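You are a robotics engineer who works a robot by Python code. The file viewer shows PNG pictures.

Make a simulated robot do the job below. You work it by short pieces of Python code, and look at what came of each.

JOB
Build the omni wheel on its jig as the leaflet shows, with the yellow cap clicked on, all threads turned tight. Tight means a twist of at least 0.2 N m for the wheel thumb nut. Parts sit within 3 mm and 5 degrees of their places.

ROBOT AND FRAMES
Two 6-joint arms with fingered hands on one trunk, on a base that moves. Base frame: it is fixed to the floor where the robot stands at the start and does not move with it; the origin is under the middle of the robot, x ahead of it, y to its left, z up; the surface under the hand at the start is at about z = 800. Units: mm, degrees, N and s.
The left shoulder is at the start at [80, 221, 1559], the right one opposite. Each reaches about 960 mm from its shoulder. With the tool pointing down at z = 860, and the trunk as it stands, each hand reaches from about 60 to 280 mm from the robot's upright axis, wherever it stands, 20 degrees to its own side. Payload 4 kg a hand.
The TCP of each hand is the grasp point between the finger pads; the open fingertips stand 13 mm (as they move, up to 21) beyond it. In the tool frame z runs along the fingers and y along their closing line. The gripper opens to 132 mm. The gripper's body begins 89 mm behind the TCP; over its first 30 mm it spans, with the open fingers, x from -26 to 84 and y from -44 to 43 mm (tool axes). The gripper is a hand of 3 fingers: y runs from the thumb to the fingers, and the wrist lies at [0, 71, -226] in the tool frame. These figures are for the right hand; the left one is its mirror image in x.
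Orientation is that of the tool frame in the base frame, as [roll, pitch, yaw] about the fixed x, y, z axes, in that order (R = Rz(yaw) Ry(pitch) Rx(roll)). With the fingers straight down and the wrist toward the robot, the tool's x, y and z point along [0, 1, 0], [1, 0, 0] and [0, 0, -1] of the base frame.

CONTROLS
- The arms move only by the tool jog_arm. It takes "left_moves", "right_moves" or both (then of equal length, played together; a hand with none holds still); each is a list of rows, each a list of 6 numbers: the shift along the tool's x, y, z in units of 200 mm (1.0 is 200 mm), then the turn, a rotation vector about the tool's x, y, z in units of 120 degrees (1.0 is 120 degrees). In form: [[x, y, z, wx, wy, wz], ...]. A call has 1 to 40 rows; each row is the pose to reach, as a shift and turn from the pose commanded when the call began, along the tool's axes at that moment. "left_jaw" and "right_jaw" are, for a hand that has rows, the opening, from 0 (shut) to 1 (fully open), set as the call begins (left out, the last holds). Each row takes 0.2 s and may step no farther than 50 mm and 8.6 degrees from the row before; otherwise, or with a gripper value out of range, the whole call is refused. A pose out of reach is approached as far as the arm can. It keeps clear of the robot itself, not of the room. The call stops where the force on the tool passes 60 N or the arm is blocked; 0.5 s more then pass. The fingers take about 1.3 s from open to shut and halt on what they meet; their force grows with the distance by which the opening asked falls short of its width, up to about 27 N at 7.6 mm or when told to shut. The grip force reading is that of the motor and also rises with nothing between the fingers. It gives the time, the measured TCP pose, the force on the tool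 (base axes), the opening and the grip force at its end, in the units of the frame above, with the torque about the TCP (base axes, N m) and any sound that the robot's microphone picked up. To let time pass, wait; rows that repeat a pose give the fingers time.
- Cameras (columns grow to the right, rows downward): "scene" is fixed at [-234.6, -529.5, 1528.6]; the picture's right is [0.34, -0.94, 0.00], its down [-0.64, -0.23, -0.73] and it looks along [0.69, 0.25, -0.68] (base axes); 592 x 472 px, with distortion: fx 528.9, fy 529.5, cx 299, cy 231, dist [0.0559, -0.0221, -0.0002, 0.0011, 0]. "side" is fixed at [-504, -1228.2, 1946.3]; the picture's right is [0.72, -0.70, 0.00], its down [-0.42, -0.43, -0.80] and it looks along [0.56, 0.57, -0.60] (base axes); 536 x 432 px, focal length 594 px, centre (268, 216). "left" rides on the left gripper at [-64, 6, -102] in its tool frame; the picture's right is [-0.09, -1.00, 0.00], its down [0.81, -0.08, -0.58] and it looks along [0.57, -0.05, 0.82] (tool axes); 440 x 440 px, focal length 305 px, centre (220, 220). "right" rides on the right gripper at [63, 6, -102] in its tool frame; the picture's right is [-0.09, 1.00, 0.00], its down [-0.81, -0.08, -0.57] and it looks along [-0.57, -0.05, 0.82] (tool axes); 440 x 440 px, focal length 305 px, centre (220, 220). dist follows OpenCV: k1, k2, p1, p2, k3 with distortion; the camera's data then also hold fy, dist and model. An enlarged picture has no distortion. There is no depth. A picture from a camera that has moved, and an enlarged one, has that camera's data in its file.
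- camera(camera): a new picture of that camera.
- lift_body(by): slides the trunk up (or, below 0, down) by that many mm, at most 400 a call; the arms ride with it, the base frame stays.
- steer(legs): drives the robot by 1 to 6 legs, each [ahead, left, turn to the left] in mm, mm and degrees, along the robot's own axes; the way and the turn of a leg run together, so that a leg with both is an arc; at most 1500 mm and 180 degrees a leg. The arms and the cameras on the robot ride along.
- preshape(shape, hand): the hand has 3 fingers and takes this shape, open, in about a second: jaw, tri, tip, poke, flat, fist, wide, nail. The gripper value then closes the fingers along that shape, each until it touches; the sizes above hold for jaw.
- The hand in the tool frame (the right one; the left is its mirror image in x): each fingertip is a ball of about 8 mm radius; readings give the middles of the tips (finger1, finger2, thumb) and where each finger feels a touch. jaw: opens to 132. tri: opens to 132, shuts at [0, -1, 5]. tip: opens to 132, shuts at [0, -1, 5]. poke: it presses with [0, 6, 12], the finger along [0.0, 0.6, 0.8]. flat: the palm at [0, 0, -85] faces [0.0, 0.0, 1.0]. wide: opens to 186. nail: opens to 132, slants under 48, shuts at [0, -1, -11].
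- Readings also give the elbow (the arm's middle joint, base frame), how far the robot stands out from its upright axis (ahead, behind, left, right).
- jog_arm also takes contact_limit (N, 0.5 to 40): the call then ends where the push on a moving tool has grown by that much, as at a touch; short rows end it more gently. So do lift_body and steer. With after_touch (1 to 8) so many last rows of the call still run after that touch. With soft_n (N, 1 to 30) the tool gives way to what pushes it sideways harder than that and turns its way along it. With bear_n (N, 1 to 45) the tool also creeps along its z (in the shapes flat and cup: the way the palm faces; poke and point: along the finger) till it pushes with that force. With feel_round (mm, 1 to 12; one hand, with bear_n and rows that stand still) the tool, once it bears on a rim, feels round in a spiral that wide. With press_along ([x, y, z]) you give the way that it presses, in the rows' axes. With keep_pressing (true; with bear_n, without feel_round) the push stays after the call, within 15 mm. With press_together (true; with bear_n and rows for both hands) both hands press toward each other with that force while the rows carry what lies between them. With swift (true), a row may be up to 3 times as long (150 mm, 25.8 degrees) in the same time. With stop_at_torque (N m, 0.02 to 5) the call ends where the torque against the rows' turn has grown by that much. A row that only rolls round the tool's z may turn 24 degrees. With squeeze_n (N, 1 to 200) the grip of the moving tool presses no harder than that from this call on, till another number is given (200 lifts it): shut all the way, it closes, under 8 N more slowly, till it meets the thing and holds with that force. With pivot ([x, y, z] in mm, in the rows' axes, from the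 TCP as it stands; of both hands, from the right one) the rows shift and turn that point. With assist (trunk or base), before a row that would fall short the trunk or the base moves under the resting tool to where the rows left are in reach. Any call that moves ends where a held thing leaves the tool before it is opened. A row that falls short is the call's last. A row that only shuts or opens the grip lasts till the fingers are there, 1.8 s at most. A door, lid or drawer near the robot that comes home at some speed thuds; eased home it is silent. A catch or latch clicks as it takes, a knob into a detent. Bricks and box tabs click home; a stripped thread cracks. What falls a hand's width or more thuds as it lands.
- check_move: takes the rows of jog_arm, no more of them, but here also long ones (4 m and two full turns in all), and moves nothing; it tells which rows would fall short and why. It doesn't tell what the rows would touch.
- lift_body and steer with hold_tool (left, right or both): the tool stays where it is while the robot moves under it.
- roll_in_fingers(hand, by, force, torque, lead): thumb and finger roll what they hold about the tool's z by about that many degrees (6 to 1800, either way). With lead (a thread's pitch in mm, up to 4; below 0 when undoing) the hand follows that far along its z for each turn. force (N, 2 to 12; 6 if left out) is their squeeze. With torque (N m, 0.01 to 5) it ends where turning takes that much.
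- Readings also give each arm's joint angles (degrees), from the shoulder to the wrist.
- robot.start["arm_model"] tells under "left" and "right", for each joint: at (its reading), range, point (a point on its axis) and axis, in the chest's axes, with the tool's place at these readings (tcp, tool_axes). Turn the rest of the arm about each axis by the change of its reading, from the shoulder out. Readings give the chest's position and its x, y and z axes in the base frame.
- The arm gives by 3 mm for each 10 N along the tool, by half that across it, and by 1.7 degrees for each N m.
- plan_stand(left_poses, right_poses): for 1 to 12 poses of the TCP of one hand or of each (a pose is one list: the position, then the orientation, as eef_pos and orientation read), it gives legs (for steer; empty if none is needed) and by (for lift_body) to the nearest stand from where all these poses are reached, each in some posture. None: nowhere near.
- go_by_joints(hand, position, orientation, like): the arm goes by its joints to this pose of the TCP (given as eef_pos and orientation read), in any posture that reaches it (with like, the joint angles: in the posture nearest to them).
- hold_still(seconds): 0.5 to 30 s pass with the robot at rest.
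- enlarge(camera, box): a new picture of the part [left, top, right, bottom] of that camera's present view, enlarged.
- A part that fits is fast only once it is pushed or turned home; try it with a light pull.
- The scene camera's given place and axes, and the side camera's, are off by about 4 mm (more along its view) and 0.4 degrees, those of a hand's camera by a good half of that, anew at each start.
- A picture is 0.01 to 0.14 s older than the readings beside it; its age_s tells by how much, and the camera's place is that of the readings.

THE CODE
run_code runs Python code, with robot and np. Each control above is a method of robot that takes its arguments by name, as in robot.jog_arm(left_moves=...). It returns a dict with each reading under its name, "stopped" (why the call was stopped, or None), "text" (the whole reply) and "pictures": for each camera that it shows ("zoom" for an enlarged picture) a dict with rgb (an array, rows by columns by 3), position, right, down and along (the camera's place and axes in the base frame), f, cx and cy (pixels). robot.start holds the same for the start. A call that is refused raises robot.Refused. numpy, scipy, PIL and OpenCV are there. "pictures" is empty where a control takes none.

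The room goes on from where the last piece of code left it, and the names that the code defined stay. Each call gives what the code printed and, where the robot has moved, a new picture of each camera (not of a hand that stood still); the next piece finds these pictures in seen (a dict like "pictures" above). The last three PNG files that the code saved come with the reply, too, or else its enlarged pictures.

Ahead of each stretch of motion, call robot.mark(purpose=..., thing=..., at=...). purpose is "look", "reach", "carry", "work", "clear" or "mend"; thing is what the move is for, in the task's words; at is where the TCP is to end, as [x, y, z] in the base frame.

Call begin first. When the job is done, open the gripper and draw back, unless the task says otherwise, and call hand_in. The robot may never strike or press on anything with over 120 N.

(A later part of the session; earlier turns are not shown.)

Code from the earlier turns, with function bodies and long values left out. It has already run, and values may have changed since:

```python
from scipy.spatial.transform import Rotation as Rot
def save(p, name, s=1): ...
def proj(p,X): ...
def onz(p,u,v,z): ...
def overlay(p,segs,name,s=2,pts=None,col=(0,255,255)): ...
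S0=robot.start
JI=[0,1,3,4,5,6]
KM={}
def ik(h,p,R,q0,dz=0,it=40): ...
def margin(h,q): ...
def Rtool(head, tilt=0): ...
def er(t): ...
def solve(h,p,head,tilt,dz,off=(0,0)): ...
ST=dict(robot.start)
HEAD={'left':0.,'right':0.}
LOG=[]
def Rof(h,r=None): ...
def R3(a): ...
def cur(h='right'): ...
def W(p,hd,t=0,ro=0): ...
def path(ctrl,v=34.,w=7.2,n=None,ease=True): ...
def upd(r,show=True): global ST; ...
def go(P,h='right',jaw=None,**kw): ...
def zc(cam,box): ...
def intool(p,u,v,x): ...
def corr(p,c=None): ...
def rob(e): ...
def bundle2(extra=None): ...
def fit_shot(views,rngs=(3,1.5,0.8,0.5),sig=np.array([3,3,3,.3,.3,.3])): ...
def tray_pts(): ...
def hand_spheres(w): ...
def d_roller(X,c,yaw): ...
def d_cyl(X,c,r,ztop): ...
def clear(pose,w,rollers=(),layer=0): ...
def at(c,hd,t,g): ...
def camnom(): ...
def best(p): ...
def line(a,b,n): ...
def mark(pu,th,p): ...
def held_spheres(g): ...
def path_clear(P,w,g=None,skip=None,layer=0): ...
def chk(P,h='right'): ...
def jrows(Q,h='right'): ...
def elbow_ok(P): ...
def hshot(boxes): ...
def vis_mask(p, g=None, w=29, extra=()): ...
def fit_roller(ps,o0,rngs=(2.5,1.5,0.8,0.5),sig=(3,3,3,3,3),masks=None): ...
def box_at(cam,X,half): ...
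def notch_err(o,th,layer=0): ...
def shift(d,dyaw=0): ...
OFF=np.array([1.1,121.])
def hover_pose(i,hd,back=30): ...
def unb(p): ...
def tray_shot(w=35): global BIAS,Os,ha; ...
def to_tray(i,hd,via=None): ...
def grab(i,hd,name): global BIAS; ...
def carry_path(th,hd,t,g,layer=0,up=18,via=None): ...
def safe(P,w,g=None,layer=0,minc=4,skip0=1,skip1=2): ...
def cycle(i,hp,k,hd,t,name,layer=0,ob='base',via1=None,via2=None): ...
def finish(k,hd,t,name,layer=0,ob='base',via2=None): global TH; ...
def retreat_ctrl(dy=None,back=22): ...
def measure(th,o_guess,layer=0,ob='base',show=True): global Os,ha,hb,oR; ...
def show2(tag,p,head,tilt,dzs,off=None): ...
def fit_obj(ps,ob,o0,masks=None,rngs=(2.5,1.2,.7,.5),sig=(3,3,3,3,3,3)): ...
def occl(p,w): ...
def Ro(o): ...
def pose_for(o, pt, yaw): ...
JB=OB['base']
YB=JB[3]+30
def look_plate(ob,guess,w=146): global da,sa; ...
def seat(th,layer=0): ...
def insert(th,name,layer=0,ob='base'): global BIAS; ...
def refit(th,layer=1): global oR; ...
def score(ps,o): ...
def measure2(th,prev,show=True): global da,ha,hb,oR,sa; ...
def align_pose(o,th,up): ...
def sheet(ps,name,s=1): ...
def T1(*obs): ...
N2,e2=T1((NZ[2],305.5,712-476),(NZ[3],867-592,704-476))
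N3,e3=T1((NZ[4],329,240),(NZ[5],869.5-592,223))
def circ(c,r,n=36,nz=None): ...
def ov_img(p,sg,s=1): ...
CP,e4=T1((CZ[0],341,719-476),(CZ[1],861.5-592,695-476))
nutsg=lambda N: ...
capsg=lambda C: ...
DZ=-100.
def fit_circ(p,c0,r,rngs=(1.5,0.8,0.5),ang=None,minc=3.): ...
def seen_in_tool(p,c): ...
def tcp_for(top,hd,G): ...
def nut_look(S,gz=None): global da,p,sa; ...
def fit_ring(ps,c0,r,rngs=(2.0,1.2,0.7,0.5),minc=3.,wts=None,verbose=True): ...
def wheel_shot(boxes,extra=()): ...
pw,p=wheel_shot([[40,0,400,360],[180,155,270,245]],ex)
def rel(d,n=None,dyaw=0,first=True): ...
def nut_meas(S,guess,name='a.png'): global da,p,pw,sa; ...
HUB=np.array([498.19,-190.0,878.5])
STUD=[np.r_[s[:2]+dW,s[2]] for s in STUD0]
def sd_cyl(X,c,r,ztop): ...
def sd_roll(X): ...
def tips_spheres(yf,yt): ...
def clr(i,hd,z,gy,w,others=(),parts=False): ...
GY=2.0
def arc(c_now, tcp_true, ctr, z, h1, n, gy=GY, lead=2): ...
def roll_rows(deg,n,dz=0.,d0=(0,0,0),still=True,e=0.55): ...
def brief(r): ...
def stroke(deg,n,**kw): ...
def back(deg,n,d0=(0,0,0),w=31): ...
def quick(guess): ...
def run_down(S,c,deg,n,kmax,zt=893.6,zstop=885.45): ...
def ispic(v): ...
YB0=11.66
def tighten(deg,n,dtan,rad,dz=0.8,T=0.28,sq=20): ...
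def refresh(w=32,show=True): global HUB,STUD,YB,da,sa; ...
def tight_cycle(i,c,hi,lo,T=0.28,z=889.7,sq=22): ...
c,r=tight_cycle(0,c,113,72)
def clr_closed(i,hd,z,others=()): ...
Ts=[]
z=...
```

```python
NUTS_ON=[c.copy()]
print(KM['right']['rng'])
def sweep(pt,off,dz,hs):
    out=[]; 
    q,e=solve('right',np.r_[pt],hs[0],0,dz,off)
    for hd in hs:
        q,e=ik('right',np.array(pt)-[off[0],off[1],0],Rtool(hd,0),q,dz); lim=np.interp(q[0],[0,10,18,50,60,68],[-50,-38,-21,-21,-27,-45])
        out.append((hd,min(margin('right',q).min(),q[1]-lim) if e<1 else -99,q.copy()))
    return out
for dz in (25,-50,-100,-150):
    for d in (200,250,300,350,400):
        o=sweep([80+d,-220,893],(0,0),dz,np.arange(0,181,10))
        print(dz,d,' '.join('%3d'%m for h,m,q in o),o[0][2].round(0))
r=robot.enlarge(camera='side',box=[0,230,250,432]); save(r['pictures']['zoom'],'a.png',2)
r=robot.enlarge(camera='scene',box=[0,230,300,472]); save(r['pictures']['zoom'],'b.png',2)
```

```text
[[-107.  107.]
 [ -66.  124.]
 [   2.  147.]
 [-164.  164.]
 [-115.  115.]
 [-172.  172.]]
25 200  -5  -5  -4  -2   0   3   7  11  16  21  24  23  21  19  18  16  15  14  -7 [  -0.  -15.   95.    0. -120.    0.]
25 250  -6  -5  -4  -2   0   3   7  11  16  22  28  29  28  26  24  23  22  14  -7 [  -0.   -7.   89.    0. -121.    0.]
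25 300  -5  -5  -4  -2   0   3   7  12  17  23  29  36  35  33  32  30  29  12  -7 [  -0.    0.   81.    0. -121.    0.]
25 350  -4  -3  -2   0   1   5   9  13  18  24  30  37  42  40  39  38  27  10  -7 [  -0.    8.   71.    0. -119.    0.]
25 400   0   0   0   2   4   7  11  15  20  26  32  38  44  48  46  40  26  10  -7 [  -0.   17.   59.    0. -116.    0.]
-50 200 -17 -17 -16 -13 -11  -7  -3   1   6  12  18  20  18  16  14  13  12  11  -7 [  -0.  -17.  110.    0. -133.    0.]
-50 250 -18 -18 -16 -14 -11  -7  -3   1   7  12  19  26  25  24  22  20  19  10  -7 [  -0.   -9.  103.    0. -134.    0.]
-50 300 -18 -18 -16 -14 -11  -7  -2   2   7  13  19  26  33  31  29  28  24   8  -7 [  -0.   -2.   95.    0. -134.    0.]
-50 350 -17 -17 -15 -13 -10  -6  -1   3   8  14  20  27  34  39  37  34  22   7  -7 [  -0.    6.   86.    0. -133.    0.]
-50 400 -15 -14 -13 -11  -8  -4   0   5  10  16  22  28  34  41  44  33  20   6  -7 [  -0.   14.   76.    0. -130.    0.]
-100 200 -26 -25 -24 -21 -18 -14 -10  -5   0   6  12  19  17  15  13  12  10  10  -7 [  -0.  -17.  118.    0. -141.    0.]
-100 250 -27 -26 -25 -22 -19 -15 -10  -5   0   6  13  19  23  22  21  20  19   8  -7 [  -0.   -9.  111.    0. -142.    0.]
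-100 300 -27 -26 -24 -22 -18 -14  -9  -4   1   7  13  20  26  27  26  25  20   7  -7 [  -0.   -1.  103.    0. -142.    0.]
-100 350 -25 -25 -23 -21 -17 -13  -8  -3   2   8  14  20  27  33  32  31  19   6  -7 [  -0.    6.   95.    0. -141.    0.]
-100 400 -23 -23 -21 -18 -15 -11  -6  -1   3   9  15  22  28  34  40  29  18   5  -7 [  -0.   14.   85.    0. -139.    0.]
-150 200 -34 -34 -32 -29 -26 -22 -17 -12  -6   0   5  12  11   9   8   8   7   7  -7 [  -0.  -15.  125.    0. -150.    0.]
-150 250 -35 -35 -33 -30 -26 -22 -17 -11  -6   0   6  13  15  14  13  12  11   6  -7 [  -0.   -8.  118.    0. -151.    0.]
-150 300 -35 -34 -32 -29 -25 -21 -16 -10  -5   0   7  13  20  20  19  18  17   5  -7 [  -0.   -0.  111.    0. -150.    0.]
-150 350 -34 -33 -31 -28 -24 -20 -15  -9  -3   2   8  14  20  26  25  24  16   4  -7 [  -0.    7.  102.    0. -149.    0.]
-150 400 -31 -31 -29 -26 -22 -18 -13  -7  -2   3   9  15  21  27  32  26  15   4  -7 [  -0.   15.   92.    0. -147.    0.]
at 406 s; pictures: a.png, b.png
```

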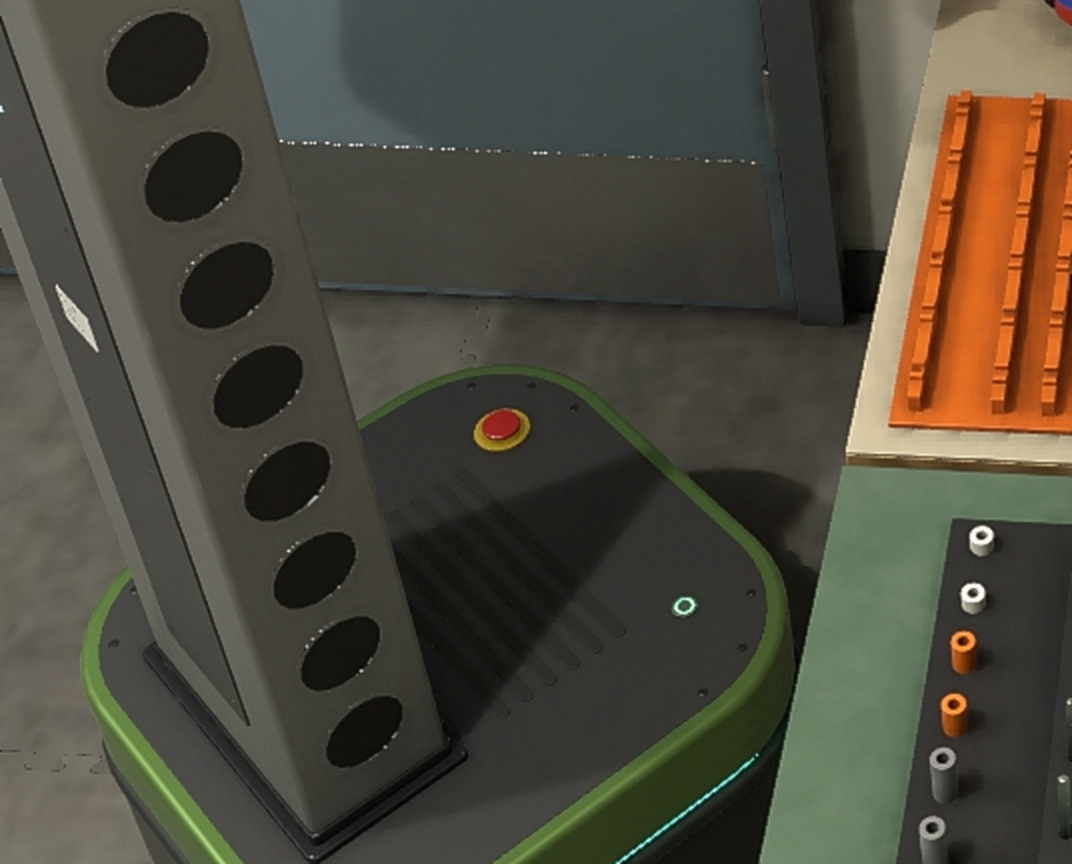

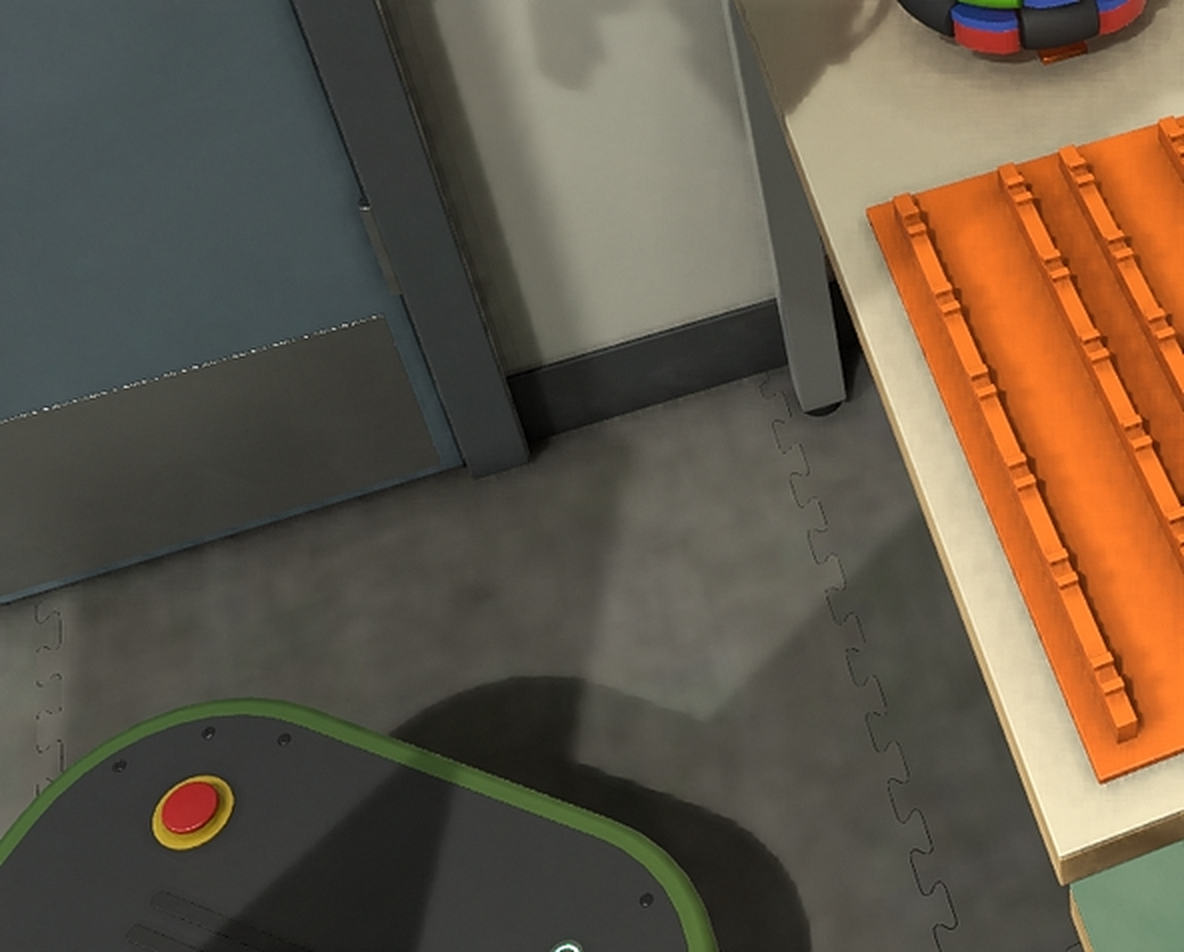

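```python
e42=er(42)[:2]; n42=er(-48)[:2]
AA=lambda X: np.array([np.array(X)[:2]@e42,np.array(X)[:2]@n42]).round(0)
TH=0.
def torob(d,off,th):
    Rz=Rot.from_euler('z',-th,degrees=True).as_matrix(); return Rz@(np.array(d[:3],float)-[off[0],off[1],0]),Rz@R3(d[3:])
def solve2(d,off,th,dz):
    p,_=torob(d,off,th); return solve('right',p,d[3]-th,d[4],dz,(0,0))
def marg(q): 
    lim=np.interp(q[0],[0,10,18,50,60,68],[-50,-38,-21,-21,-27,-45]); return min(margin('right',q).min(),q[1]-lim)
def hrange(pt,off,th,dz,hs,gy=2):
    q,e=solve2(W(pt,hs[0]),off,th,dz); out=[]
    for hd in hs:
        q,e=ik('right',*torob(W(np.array(pt)-gy*er(hd),hd),off,th),q,dz); out.append(marg(q) if e<1 else -99)
    out=np.array(out); ok=np.array(hs)[out>=3]
    return (int(ok.max()),int(ok.min()),int(out.max())) if len(ok) else None
def stand(al,ac,th):
    S=al*e42+ac*n42; Rz=Rot.from_euler('z',th,degrees=True).as_matrix()[:2,:2]; return S-Rz@np.array([80,-221.]),Rz
B0=np.r_[JB[:2]+30*er(YB0+120)[:2],892]; C0=np.r_[JB[:2]+30*er(YB0+240)[:2],892]
hs=np.arange(-90,-260,-2)
for al,ac,th,dz in [(170,265,24,-100),(185,265,24,-100),(185,240,24,-130),(200,270,26,-100),(170,285,24,-70),(105,240,0,-100)]:
    off,Rz=stand(al,ac,th); lh=off+Rz@np.array([326+75,248.])
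    print((al,ac,th,dz),'off',off.round(0),AA(off),'left tip',AA(lh),'B',hrange(B0,off,th,dz,hs),'C',hrange(C0,off,th,dz,hs),'N2',hrange(N2+[0,0,1],off,th,dz,hs),'N3',hrange(N3+[0,0,1],off,th,dz,hs),'cap',hrange(CP+[0,0,3],off,th,dz,hs))
q=corr(dict(S0['pictures']['scene'],cam='scene'))
r=robot.enlarge(camera='scene',box=[0,230,300,472]); zq=dict(r['pictures']['zoom'],cam='scene')
for nm,(u,v) in {'door bottom a':(0,603),'door bottom b':(460,466),'frame a':(470,478),'frame b':(528,462),'skirt':(660,405),'leg':(822,415)}.items(): print(nm,AA(onz(corr(zq),u/2,v/2,0)))
```

```text
(170, 265, 24, -100) off [141.  86.] [162.  30.] left tip [620. -82.] B (-110, -168, 14) C (-120, -204, 19) N2 (-90, -174, 44) N3 (-168, -236, 17) cap (-202, -244, 11)
(185, 265, 24, -100) off [152.  96.] [177.  30.] left tip [635. -82.] B (-114, -182, 14) C (-124, -212, 19) N2 (-90, -176, 42) N3 (-172, -174, 9) cap (-210, -246, 10)
(185, 240, 24, -130) off [135. 115.] [177.   5.] left tip [ 635. -107.] B (-124, -190, 16) C (-132, -212, 19) N2 (-90, -176, 43) N3 (-176, -236, 17) cap (-212, -244, 10)
(200, 270, 26, -100) off [161.  97.] [184.  36.] left tip [638. -92.] B (-120, -190, 13) C (-128, -216, 18) N2 (-90, -176, 40) N3 (-174, -238, 13) cap (-214, -216, 3)
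(170, 285, 24, -70) off [154.  71.] [162.  50.] left tip [620. -62.] B (-102, -162, 13) C (-112, -200, 17) N2 (-90, -174, 45) N3 (-172, -236, 17) cap (-208, -246, 10)
(105, 240, 0, -100) off [159. 113.] [193.  22.] left tip [657. 106.] B (-98, -98, 3) C (-108, -128, 6) N2 (-114, -172, 41) N3 (-172, -172, 4) cap (-200, -200, 4)
door bottom a [ 694. -289.]
door bottom b [690.  78.]
frame a [674.  84.]
frame b [673. 133.]
skirt [690. 251.]
leg [626. 382.]
at 406 s; pictures: 624_zoom.png
```

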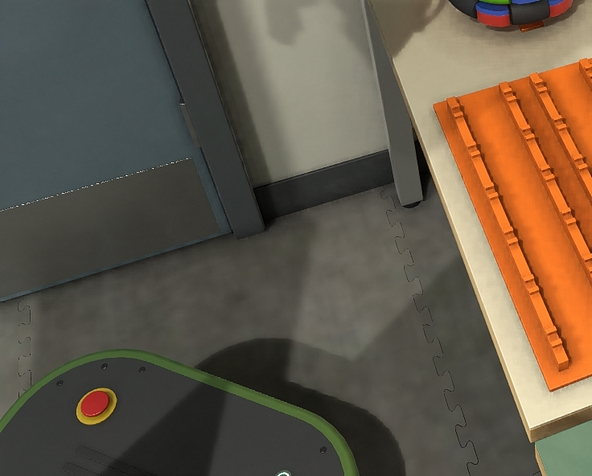

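```python
hs=np.arange(-90,-260,-3)
def mw(pt,off,th,dz,hd):
    q,e=solve2(W(pt,hd),off,th,dz); return int(marg(q)) if e<1 else -99,q.round(0)
for al,ac,th in [(175,255,26),(175,255,29),(185,260,27),(185,260,30),(175,265,28),(165,255,28),(195,270,28)]:
    dz=-100; off,Rz=stand(al,ac,th); lh=off+Rz@np.array([326+75,248.])
    print((al,ac,th),'off',off.round(0),'left tip',AA(lh),'B',hrange(B0,off,th,dz,hs),'C',hrange(C0,off,th,dz,hs),'N3',mw(N3+[0,0,1],off,th,dz,-210),'cap',mw(CP+[0,0,2],off,th,dz,-228))
r=robot.enlarge(camera='side',box=[300,170,470,320]); save(r['pictures']['zoom'],'a.png',2)
r=robot.enlarge(camera='scene',box=[370,130,560,300]); save(r['pictures']['zoom'],'b.png',2)
```

```text
(175, 255, 26) off [132.  91.] left tip [ 613. -107.] B (-114, -180, 15) C (-123, -210, 20) N3 (13, array([ 93.,  32.,  43.,  32., -47., 126.])) cap (-99, array([  99.,  274.,    0.,    1., -108., -200.]))
(175, 255, 29) off [124.  82.] left tip [ 593. -130.] B (-114, -186, 15) C (-123, -210, 20) N3 (-99, array([ 107.,  411.,   29.,   46., -159., -154.])) cap (-99, array([ 102.,  280.,    0.,    1., -110., -200.]))
(185, 260, 27) off [140.  91.] left tip [ 616. -110.] B (-117, -189, 14) C (-126, -213, 19) N3 (-99, array([ 103.,  417.,   10.,   75., -170., -123.])) cap (5, array([101.,  40.,  28.,  30., -35., 134.]))
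(185, 260, 30) off [132.  82.] left tip [ 596. -132.] B (-117, -195, 14) C (-126, -213, 19) N3 (8, array([ 98.,  32.,  44.,  33., -47., 125.])) cap (2, array([104.,  40.,  28.,  30., -35., 134.]))
(175, 265, 28) off [133.  78.] left tip [ 600. -112.] B (-114, -183, 14) C (-123, -210, 19) N3 (-99, array([ 101.,  420.,    4.,  138., -180.,  -58.])) cap (-99, array([ 101.,  289.,    0.,    1.,  -99., -200.]))
(165, 255, 28) off [119.  78.] left tip [ 590. -122.] B (-111, -177, 16) C (-120, -207, 20) N3 (-99, array([ 104.,  428.,    1.,   25., -132., -180.])) cap (6, array([100.,  38.,  32.,  27., -36., 138.]))
(195, 270, 28) off [151.  87.] left tip [ 620. -107.] B (-117, -192, 13) C (-126, -213, 18) N3 (9, array([ 98.,  30.,  46.,  33., -49., 124.])) cap (3, array([104.,  38.,  32.,  30., -37., 134.]))
at 406 s; pictures: a.png, b.png
```

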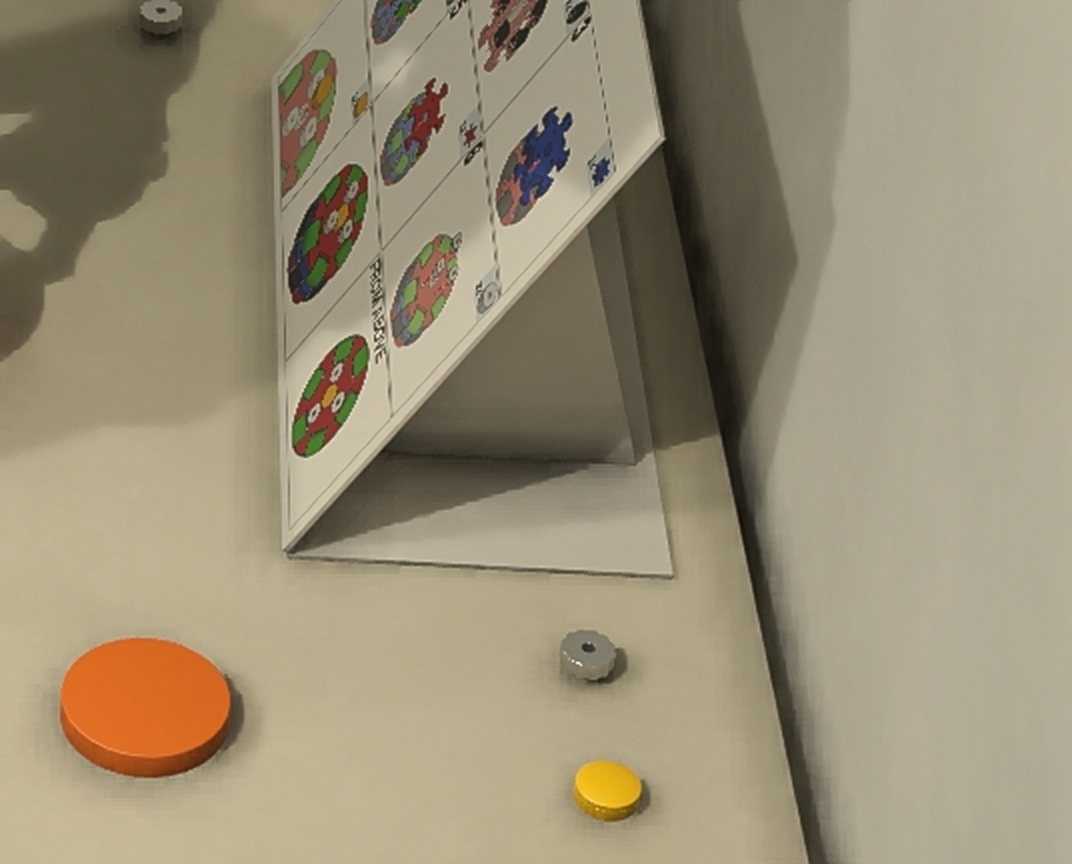

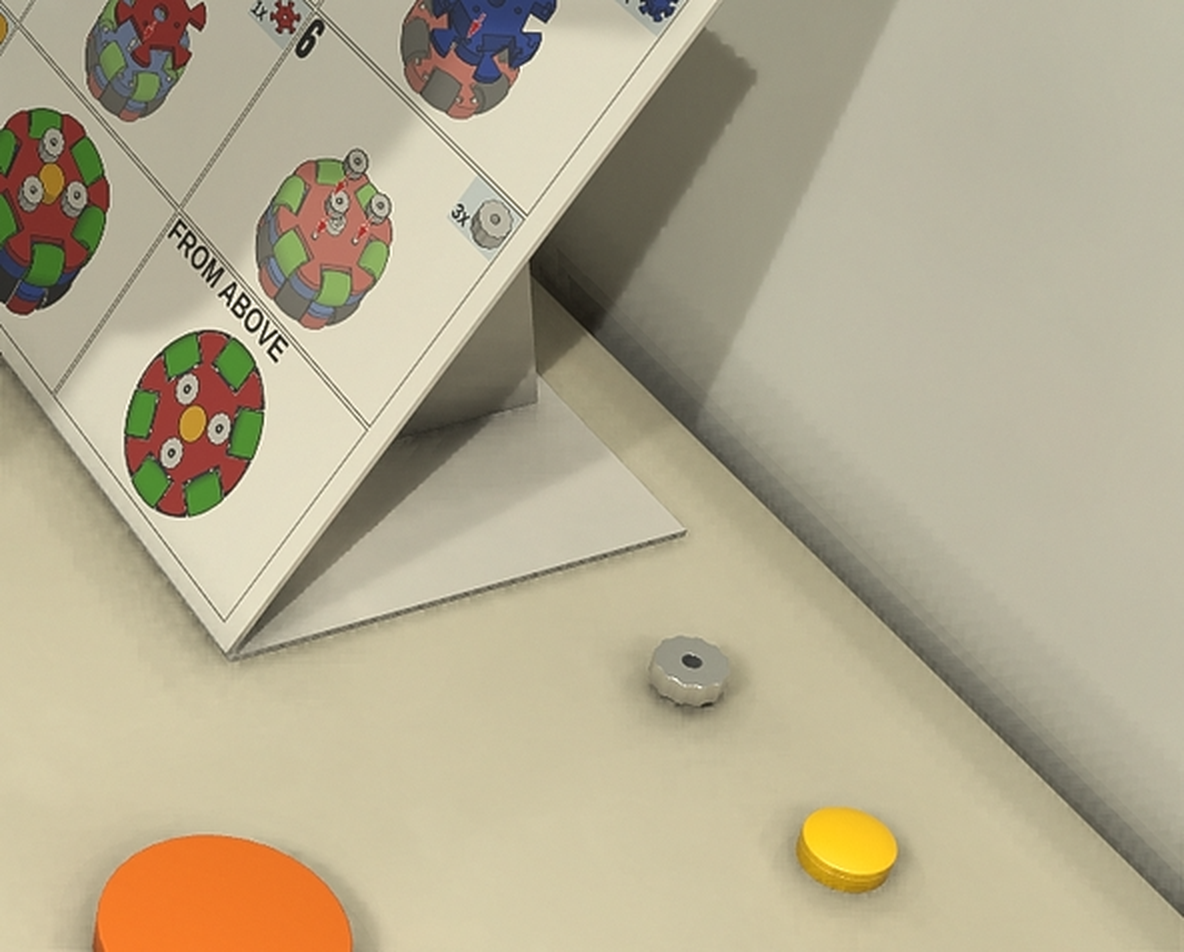

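```python
TH=0.
def qs(h,P,dz=None):
    q=np.array(ST[h+'_joint angles'])[JI]; o=[]
    for d in P:
        q,e=ik(h,*torob(d,OFF,TH),q,DZ if dz is None else dz); o.append(np.r_[q,e])
    return np.array(o)
def sim(h,P,dz=None,verbose=True):
    Q=qs(h,P,dz); mm=min(marg(q[:6]) for q in Q); dq=np.abs(np.diff(np.vstack([np.array(ST[h+'_joint angles'])[JI],Q[:,:6]]),axis=0)).max()
    if verbose: print(h,'rows',len(P),'min margin %.0f err %.1f maxstep %.0f'%(mm,Q[:,6].max(),dq),'q end',Q[-1,:6].round(0))
    return mm,Q[:,6].max()
TH2=26.; OFF2,Rz2=stand(183,263,TH2); print(OFF2)
pre=np.r_[Rz2.T@(N2[:2]-2*er(-158)[:2]-OFF2)+np.array(OFF),925]; print(pre,AA(pre))
c0=cur()
ctrl=[c0,W(c0[:3]+[0,0,30],72,0),W([532,-200,950],58,-18),W([538,-245,950],15,-42),W([542,-290,945],-45,-44),W([547,-335,945],-110,-16),W([pre[0],pre[1],935],-160,0),W(pre,-158-TH2,0)]
P=path(ctrl,v=22,w=8.1); P=np.vstack([W(c0[:3]+[0,0,1.5],c0[3],c0[4],c0[5]),P]); print(len(P)); sim('right',P); print(P[::2].round(0))
Q=qs('right',P); print(Q[::3].round(0))
def stand_clear(P,w=36):
    # least distance of the hand's spheres to the leaflet, the wheel and the table
    S=hand_spheres(w); S=np.vstack([S,[(0,25,-150,45),(0,50,-190,45),(0,71,-226,50)]]); out=[99]*3
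    b0=np.array([521,-471,800.]); b1=np.array([838,-198,800.]); t0=np.array([627,-580,1072.]); u=(b1-b0)/np.linalg.norm(b1-b0); v=t0-b0; v-=u*(v@u); Lv=np.linalg.norm(v); v/=Lv; Lu=np.linalg.norm(b1-b0)
    for d in P:
        X=S[:,:3]@R3(d[3:]).T+d[:3]; Y=X-b0; N=b0+np.clip(Y@u,0,Lu)[:,None]*u+np.clip(Y@v,0,Lv)[:,None]*v
        out[0]=min(out[0],(np.linalg.norm(X-N,axis=1)-S[:,3]).min()); out[1]=min(out[1],(sd_cyl(X,HUB,45,889.5)-S[:,3]).min(),(sd_cyl(X,HUB,80,877)-S[:,3]).min())
        out[2]=min(out[2],(935-X[:,:2]@n42-S[:,3]).min(),(690-X[:,:2]@e42-S[:,3]).min())
    return dict(zip(('leaflet','wheel','walls'),np.round(out,0)))
print(stand_clear(P[4:]))
ride=[]
for f in np.linspace(0,1,8):
    th=TH2*f; Rz=Rot.from_euler('z',th,degrees=True).as_matrix()[:2,:2]; o=np.array(OFF)+f*(OFF2-np.array(OFF)); ride.append(W(np.r_[o+Rz@(pre[:2]-np.array(OFF)),pre[2]],P[-1][3]+th))
print([AA(x) for x in ride],stand_clear(ride))
print(chk(P))
```

```text
[143.19  90.57]
[ 552.59 -363.26  925.  ] [168. 640.]
38
right rows 38 min margin -1 err 0.0 maxstep 9 q end [ 33.  15.  88.  19. -68. 150.]
[[ 527. -186.  889.   72.    0.    0.]
 [ 527. -188.  909.   71.   -2.    0.]
 [ 530. -198.  937.   60.  -13.    0.]
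 [ 533. -211.  946.   47.  -23.    0.]
 [ 535. -225.  949.   33.  -31.    0.]
 [ 537. -240.  949.   18.  -37.    0.]
 [ 539. -253.  949.    3.  -40.    0.]
 [ 540. -266.  948.  -13.  -42.    0.]
 [ 541. -278.  947.  -29.  -41.    0.]
 [ 542. -290.  946.  -45.  -39.    0.]
 [ 543. -301.  945.  -61.  -35.    0.]
 [ 544. -311.  945.  -76.  -30.    0.]
 [ 546. -321.  944.  -91.  -24.    0.]
 [ 547. -331.  943. -106.  -19.    0.]
 [ 549. -341.  941. -121.  -13.    0.]
 [ 550. -349.  939. -137.   -8.    0.]
 [ 551. -356.  935. -152.   -4.    0.]
 [ 552. -361.  931. -168.   -1.    0.]
 [ 553. -363.  926. -182.   -0.    0.]]
[[   2.   13.   85.  -41. -106.  -83.    0.]
 [   7.   14.   91.  -34. -112.  -84.    0.]
 [  16.   13.   97.  -17. -116.  -70.    0.]
 [  22.    8.  102.   -5. -114.  -50.    0.]
 [  23.    4.  106.    0. -109.  -26.    0.]
 [  20.    3.  106.   -0. -107.    1.    0.]
 [  18.    7.  102.    0. -109.   28.    0.]
 [  19.   14.   94.    6. -112.   52.    0.]
 [  22.   20.   86.   16. -111.   74.    0.]
 [  28.   23.   81.   25. -105.   93.    0.]
 [  32.   23.   81.   31.  -94.  110.    0.]
 [  34.   19.   85.   30.  -81.  127.    0.]
 [  33.   16.   88.   21.  -69.  147.    0.]]
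{'leaflet': np.float64(86.0), 'wheel': np.float64(28.0), 'walls': np.float64(99.0)}
[array([168., 640.]), array([227., 649.]), array([285., 656.]), array([343., 660.]), array([400., 661.]), array([456., 658.]), array([511., 654.]), array([564., 646.])] {'leaflet': np.float64(76.0), 'wheel': np.float64(75.0), 'walls': np.float64(67.0)}
right hand would fall short: row 6, 7, 8, 9 (row 6: joint 5 at its end (1 is at the shoulder); short by 7.0 mm and 5.0 degrees; another posture of the arm reaches the last pose; with assist the robot looks for a place from which the rows are in reach)
right fingertips at the last pose, as now bent (base frame): [[535.0, -373.0, 922.0], [536.0, -349.0, 921.0], [568.0, -364.0, 922.0]]
False
at 406 s; pictures: scene, side
```

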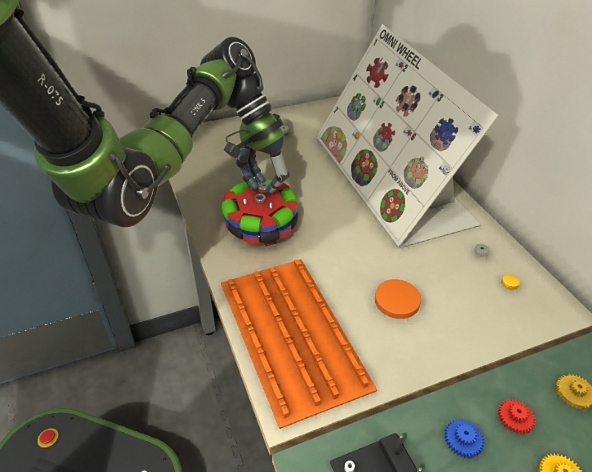

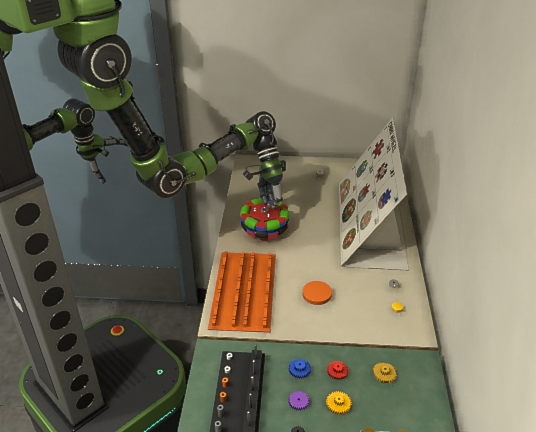

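```python
ctrl=[c0,W(c0[:3]+[0,0,30],73,-2),W([534,-200,942],66,-30),W([540,-245,936],15,-48),W([544,-290,935],-45,-46),W([548,-335,935],-110,-18),W([pre[0],pre[1],930],-160,0),W(pre,-158-TH2,0)]
P=path(ctrl,v=20,w=8.2); P=np.vstack([W(c0[:3]+[0,0,1.5],c0[3],c0[4],c0[5]),P]); print(len(P)); mm,em=sim('right',P); print(P[:6].round(1),stand_clear(P[4:]))
if len(P)<=40 and mm>2 and chk(P):
    mark('reach','second thumb nut',N2+[0,0,2.5])
    go(P,jaw=28/132)
```

```text
39
right rows 39 min margin 5 err 0.0 maxstep 9 q end [ 33.  15.  88.  19. -68. 150.]
[[ 526.7 -186.   889.    72.5    0.4    0. ]
 [ 526.7 -186.1  893.4   72.5   -0.2    0. ]
 [ 527.3 -187.3  907.    72.1   -3.4    0. ]
 [ 529.1 -191.5  921.8   69.5  -10.9    0. ]
 [ 531.  -196.5  929.5   65.7  -18.     0. ]
 [ 532.7 -202.2  934.    60.9  -24.3    0. ]] {'leaflet': np.float64(86.0), 'wheel': np.float64(19.0), 'walls': np.float64(99.0)}
t 414.7 stop None | pose [ 551.6 -362.   924.4 -184.3   -0.2   -0.6] F [0.1, -0.2, 0.0] T [-0.01, 0.0, -0.02] w 28.0 g 0.1 tips [[12.4, 22.0, 5.3], [-11.4, 21.6, 4.5], [0.1, -22.7, 4.5]]
at 415 s; pictures: scene, right, side
```

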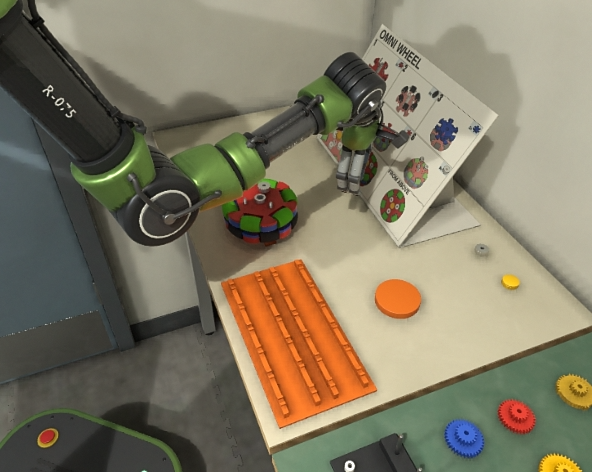

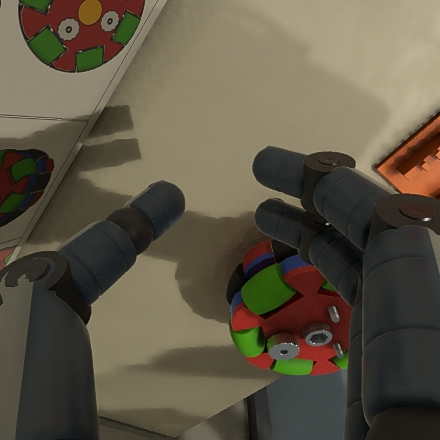

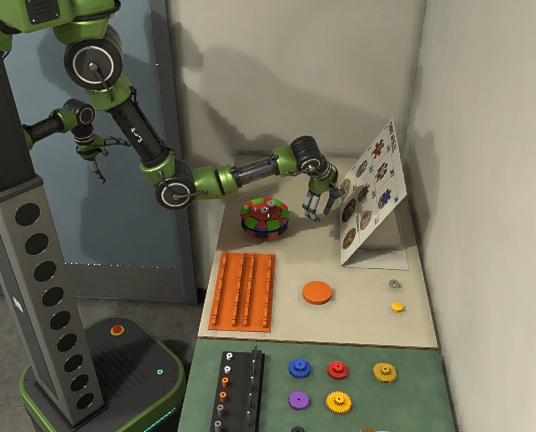

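```python
o2=refresh(28)
sa=zc('scene',box_at('scene',HUB,24)); da=zc('side',box_at('side',HUB,18))
h=fit_ring([sa,da],HUB,10.85,rngs=(1.5,1,.6,.5)); print('hub',h-HUB)
nA=fit_ring([sa,da],np.r_[STUD[0][:2],885.1],3.4); print('nut A',nA-STUD[0])
sheet([ov_img(q,circ(h,11)+circ(STUD[1],3)+circ(STUD[2],3)+nutsg(nA)) for q in (sa,da)],'a.png')
```

```text
Traceback (most recent call last):
  File "code106", line 7, in refresh
    o,_,n=fit_obj([sa,da],'top2',np.r_[OB['top2'][:2],871.3,OB['top2'][3]+dy,0,0],ms); cand.append((sum(n),o))
          ~~~~~~~^^^^^^^^^^^^^^^^^^^^^^^^^^^^^^^^^^^^^^^^^^^^^^^^^^^^^^^^^^^^^^^^^^^^
  File "code48", line 7, in fit_obj
    o0=np.array(o0,float); o=o0.copy(); P,D=model_pts(SH,'top' if ob[:3]=='top' else 'blue',np.zeros(4))
                                            ~~~~~~~~~^^^^^^^^^^^^^^^^^^^^^^^^^^^^^^^^^^^^^^^^^^^^^^^^^^^
  File "code15", line 34, in model_pts
    E=plate_edges(S,ob); i,f=IDX[ob]; P=E[i,0]+(E[i,1]-E[i,0])*f[:,None]; D=E[i,1]-E[i,0]; D/=np.linalg.norm(D,axis=1)[:,None]
  File "code13", line 18, in plate_edges
    R=Rz(60*k)
TypeError: 'numpy.ndarray' object is not callable
at 415 s; pictures: 632_zoom.png, 633_zoom.png
```

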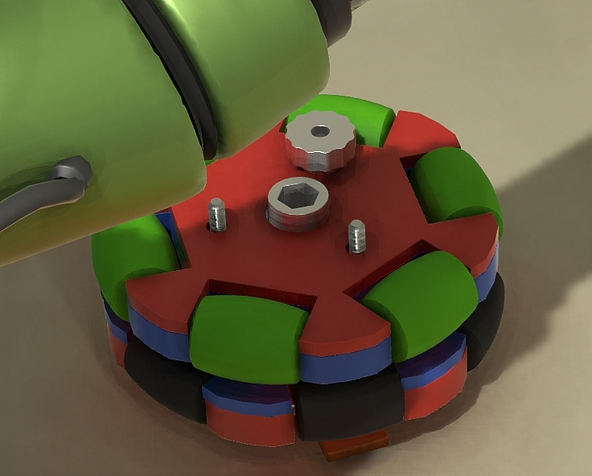

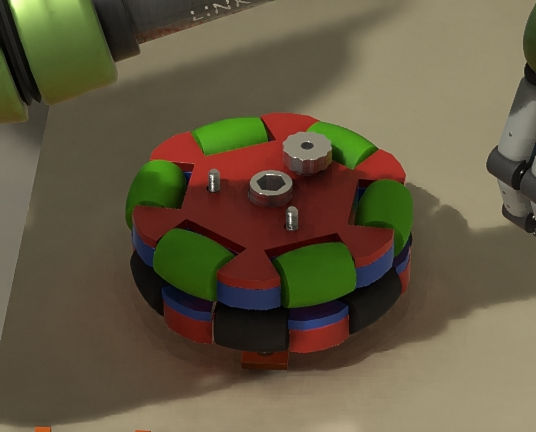

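```python
def Rz(d): return Rot.from_euler('z',d,degrees=True).as_matrix()
o2=refresh(28)
sa=zc('scene',box_at('scene',HUB,24)); da=zc('side',box_at('side',HUB,18))
hb_=fit_ring([sa,da],HUB,10.85,rngs=(1.5,1,.6,.5)); print('hub',hb_-HUB)
nA=fit_ring([sa,da],np.r_[STUD[0][:2],885.1],3.4); print('nut A',nA-STUD[0])
sheet([ov_img(q,circ(hb_,11)+circ(STUD[1],3)+circ(STUD[2],3)+nutsg(nA)) for q in (sa,da)],'a.png')
```

```text
plate [ 497.88 -189.28  871.35    6.65    0.01    0.08] [227, 282] turned -5.01
ring [ 498.42 -189.52  878.42] 10.89 [('scene', array([-0.01, -0.01]), 72), ('side', array([0.02, 0.01]), 72)]
hub [ 0.05  0.03 -0.08]
ring [ 528.14 -185.99  885.11] 3.37 [('scene', array([0.01, 0.  ]), 72), ('side', array([-0.01, -0.01]), 72)]
nut A [-0.02  0.1   2.51]
at 415 s; pictures: b.png, a.png
```

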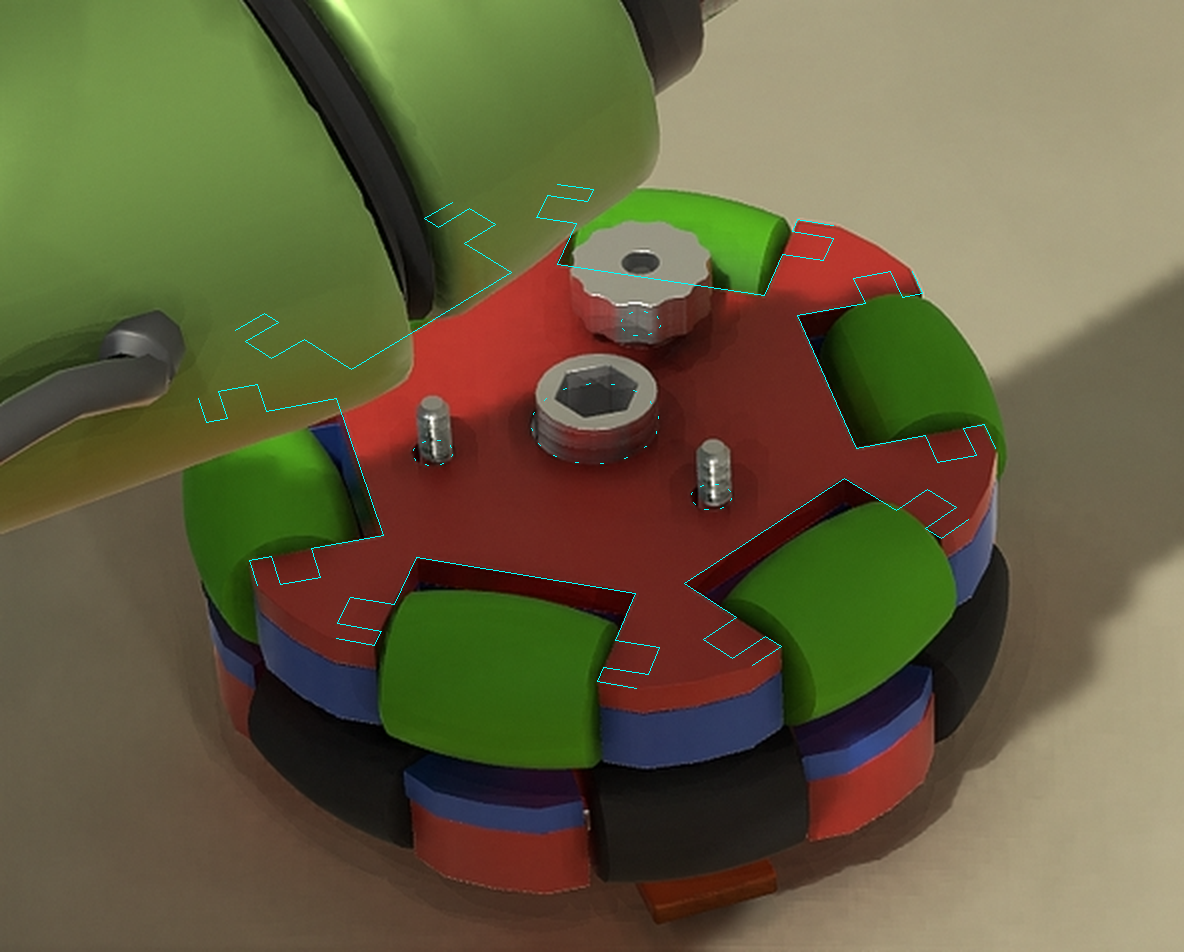

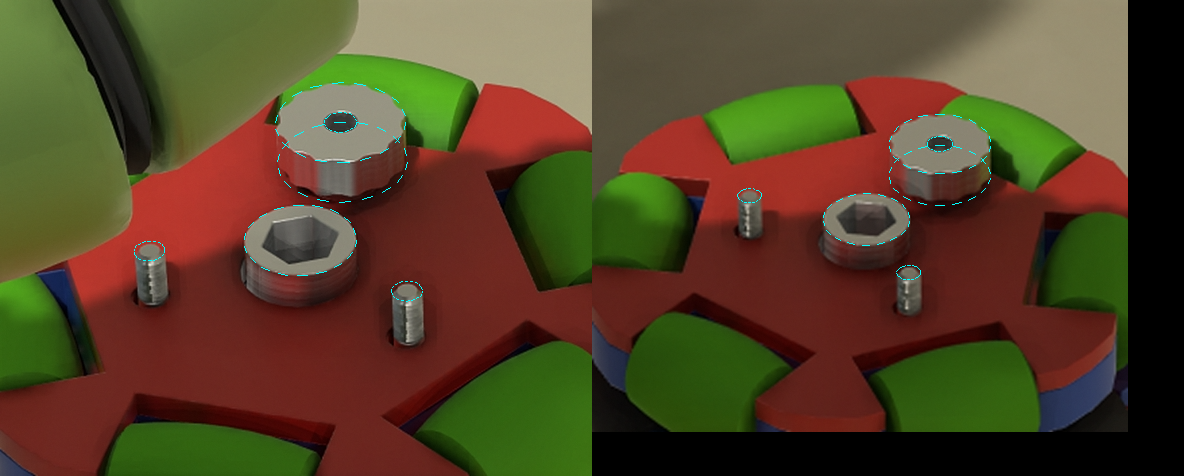

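```python
NUTS_ON=[nA.copy()]
bx=np.array(ST['robot x, y, heading']); dd=OFF2-bx[:2]; t2=np.radians(TH2/2)
leg=Rz(-TH2/2)[:2,:2]@dd/(np.sin(t2)/t2); print(leg)
r=robot.steer(legs=[[float(leg[0]),float(leg[1]),TH2]]); HEAD['right']+=TH2; HEAD['left']=HEAD.get('left',0)+TH2; upd(r)
print(r['robot x, y, heading'],r['chest position'],r['left_eef_pos'],AA(r['left_eef_pos']),r['stands out'])
bx=np.array(r['robot x, y, heading']); OFF=[bx[0]+0.2,bx[1]+0.3]; TH=float(bx[2])
print(qs('right',[cur()]).round(1),r['right_joint angles'])
```

```text
[133.01 -61.9 ]
t 416.5 stop None | pose [ 847.1 -102.9  927.6 -158.3    0.2   -0.6] F [0.7, -0.9, -0.1] T [0.0, 0.01, -0.01] w 28.0 g 0.1 tips [[12.4, 22.0, 5.3], [-11.4, 21.6, 4.5], [0.1, -22.7, 4.5]]
[143.7, 92.1, 26.1] [141.3, 91.5, 1459.1] [324.5, 454.7, 876.4] [ 545. -121.] [613.0, 290.0, 302.0, 574.0]
[[ 33.5  14.7  89.3  20.1 -69.  149.9   0. ]] [33.2, 15.1, 0.0, 89.0, 19.8, -69.0, 150.2]
at 417 s; pictures: scene, right, left, side
```

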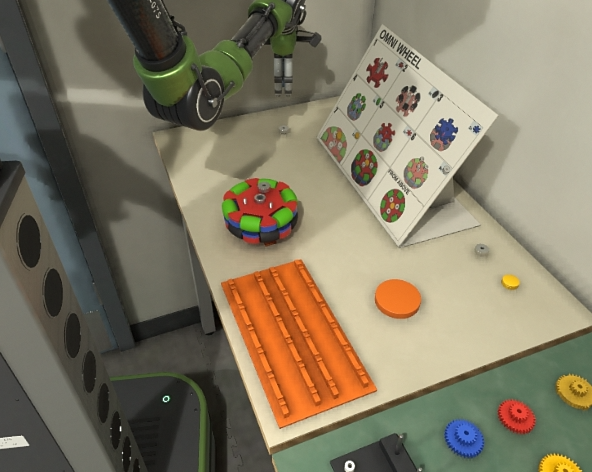

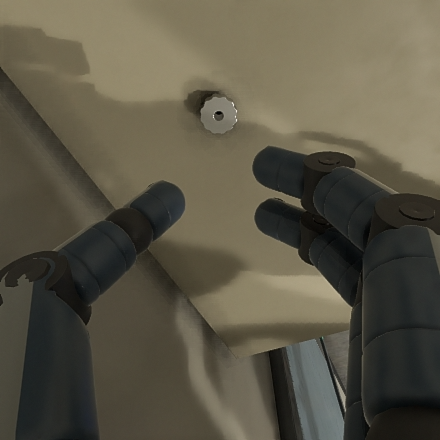

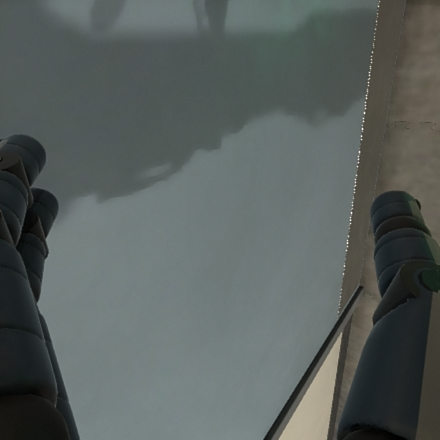

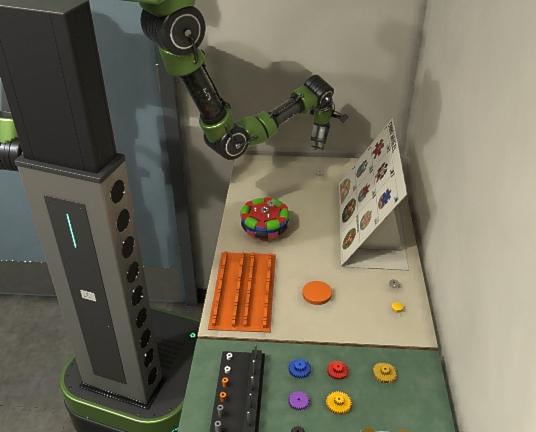

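```python
def table_nut(N,name='a.png',half=45):
    # nut on the table seen by the hand camera: gives the true TCP
    global p
    p0,=hshot([[0,0,440,440]]); u=proj(corr(p0),N)[0]
    p,=hshot([[int(u[0]-half),int(u[1]-half),int(u[0]+half),int(u[1]+half)]])
    bestc=None
    for dx in (0,-2.5,2.5):
        for dy in (0,-2.5,2.5):
            cc,r_,n,e=fit_circ(p,N+[dx,dy,0],3.4,rngs=(2,1.2,.7,.4))
            sc_=n-300*e
            if bestc is None or sc_>bestc[0]: bestc=(sc_,cc,r_,n,e)
    _,cc,r_,n,e=bestc; gt=seen_in_tool(p,cc); print('nut in tool',gt,'r',round(r_,3),n,round(e,3),'true tcp',N-Rof('right')@gt)
    overlay(p,nutsg(cc),name); return gt
sa=zc('scene',box_at('scene',N2,14)); da=zc('side',box_at('side',N2,12)); n2=fit_ring([sa,da],N2,3.4,rngs=(1.2,.8,.6)); print(n2-N2)
gt=table_nut(N2,half=38)
c0=cur(); d=Rof('right')@gt-R3([-158,0,0])@np.array([0,2.3,N2[2]*0+(832-N2[2])])
tgt=W(c0[:3]+d,-158,0); print(tgt)
P=path([c0,W((c0[:3]+tgt[:3])/2+[d[0]/2,d[1]/2,0],-158),tgt],v=22); sim('right',P); print(stand_clear(P,38))
if chk(P):
    go(P,jaw=38/132); gt=table_nut(N2)
```

```text
ring [ 848.7  -103.98  814.03] 3.37 [('scene', array([-0.05, -0.03]), 72), ('side', array([0.05, 0.04]), 72)]
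[-0.6  -0.3   0.34]
nut in tool [  0.93  -0.53 113.69] r 3.498 72 0.037 true tcp [ 848.54 -104.26  927.38]
[ 850.   -101.46  832.22 -158.      0.      0.  ]
right rows 7 min margin 22 err 0.0 maxstep 4 q end [ 33.  15.  73.  23. -54. 143.]
{'leaflet': np.float64(62.0), 'wheel': np.float64(99.0), 'walls': np.float64(67.0)}
t 418.4 stop None | pose [ 850.5 -103.5  830.1 -158.3    0.1   -0.1] F [0.0, 0.3, 0.5] T [0.03, -0.02, -0.01] w 37.7 g 0.0 tips [[11.9, 27.0, 5.4], [-12.0, 27.2, 5.0], [-0.3, -27.8, 4.3]]
nut in tool [-0.8   2.94 16.91] r 3.475 72 0.031 true tcp [ 852.31 -103.37  830.6 ]
at 418 s; pictures: scene, right, side, a.png
```

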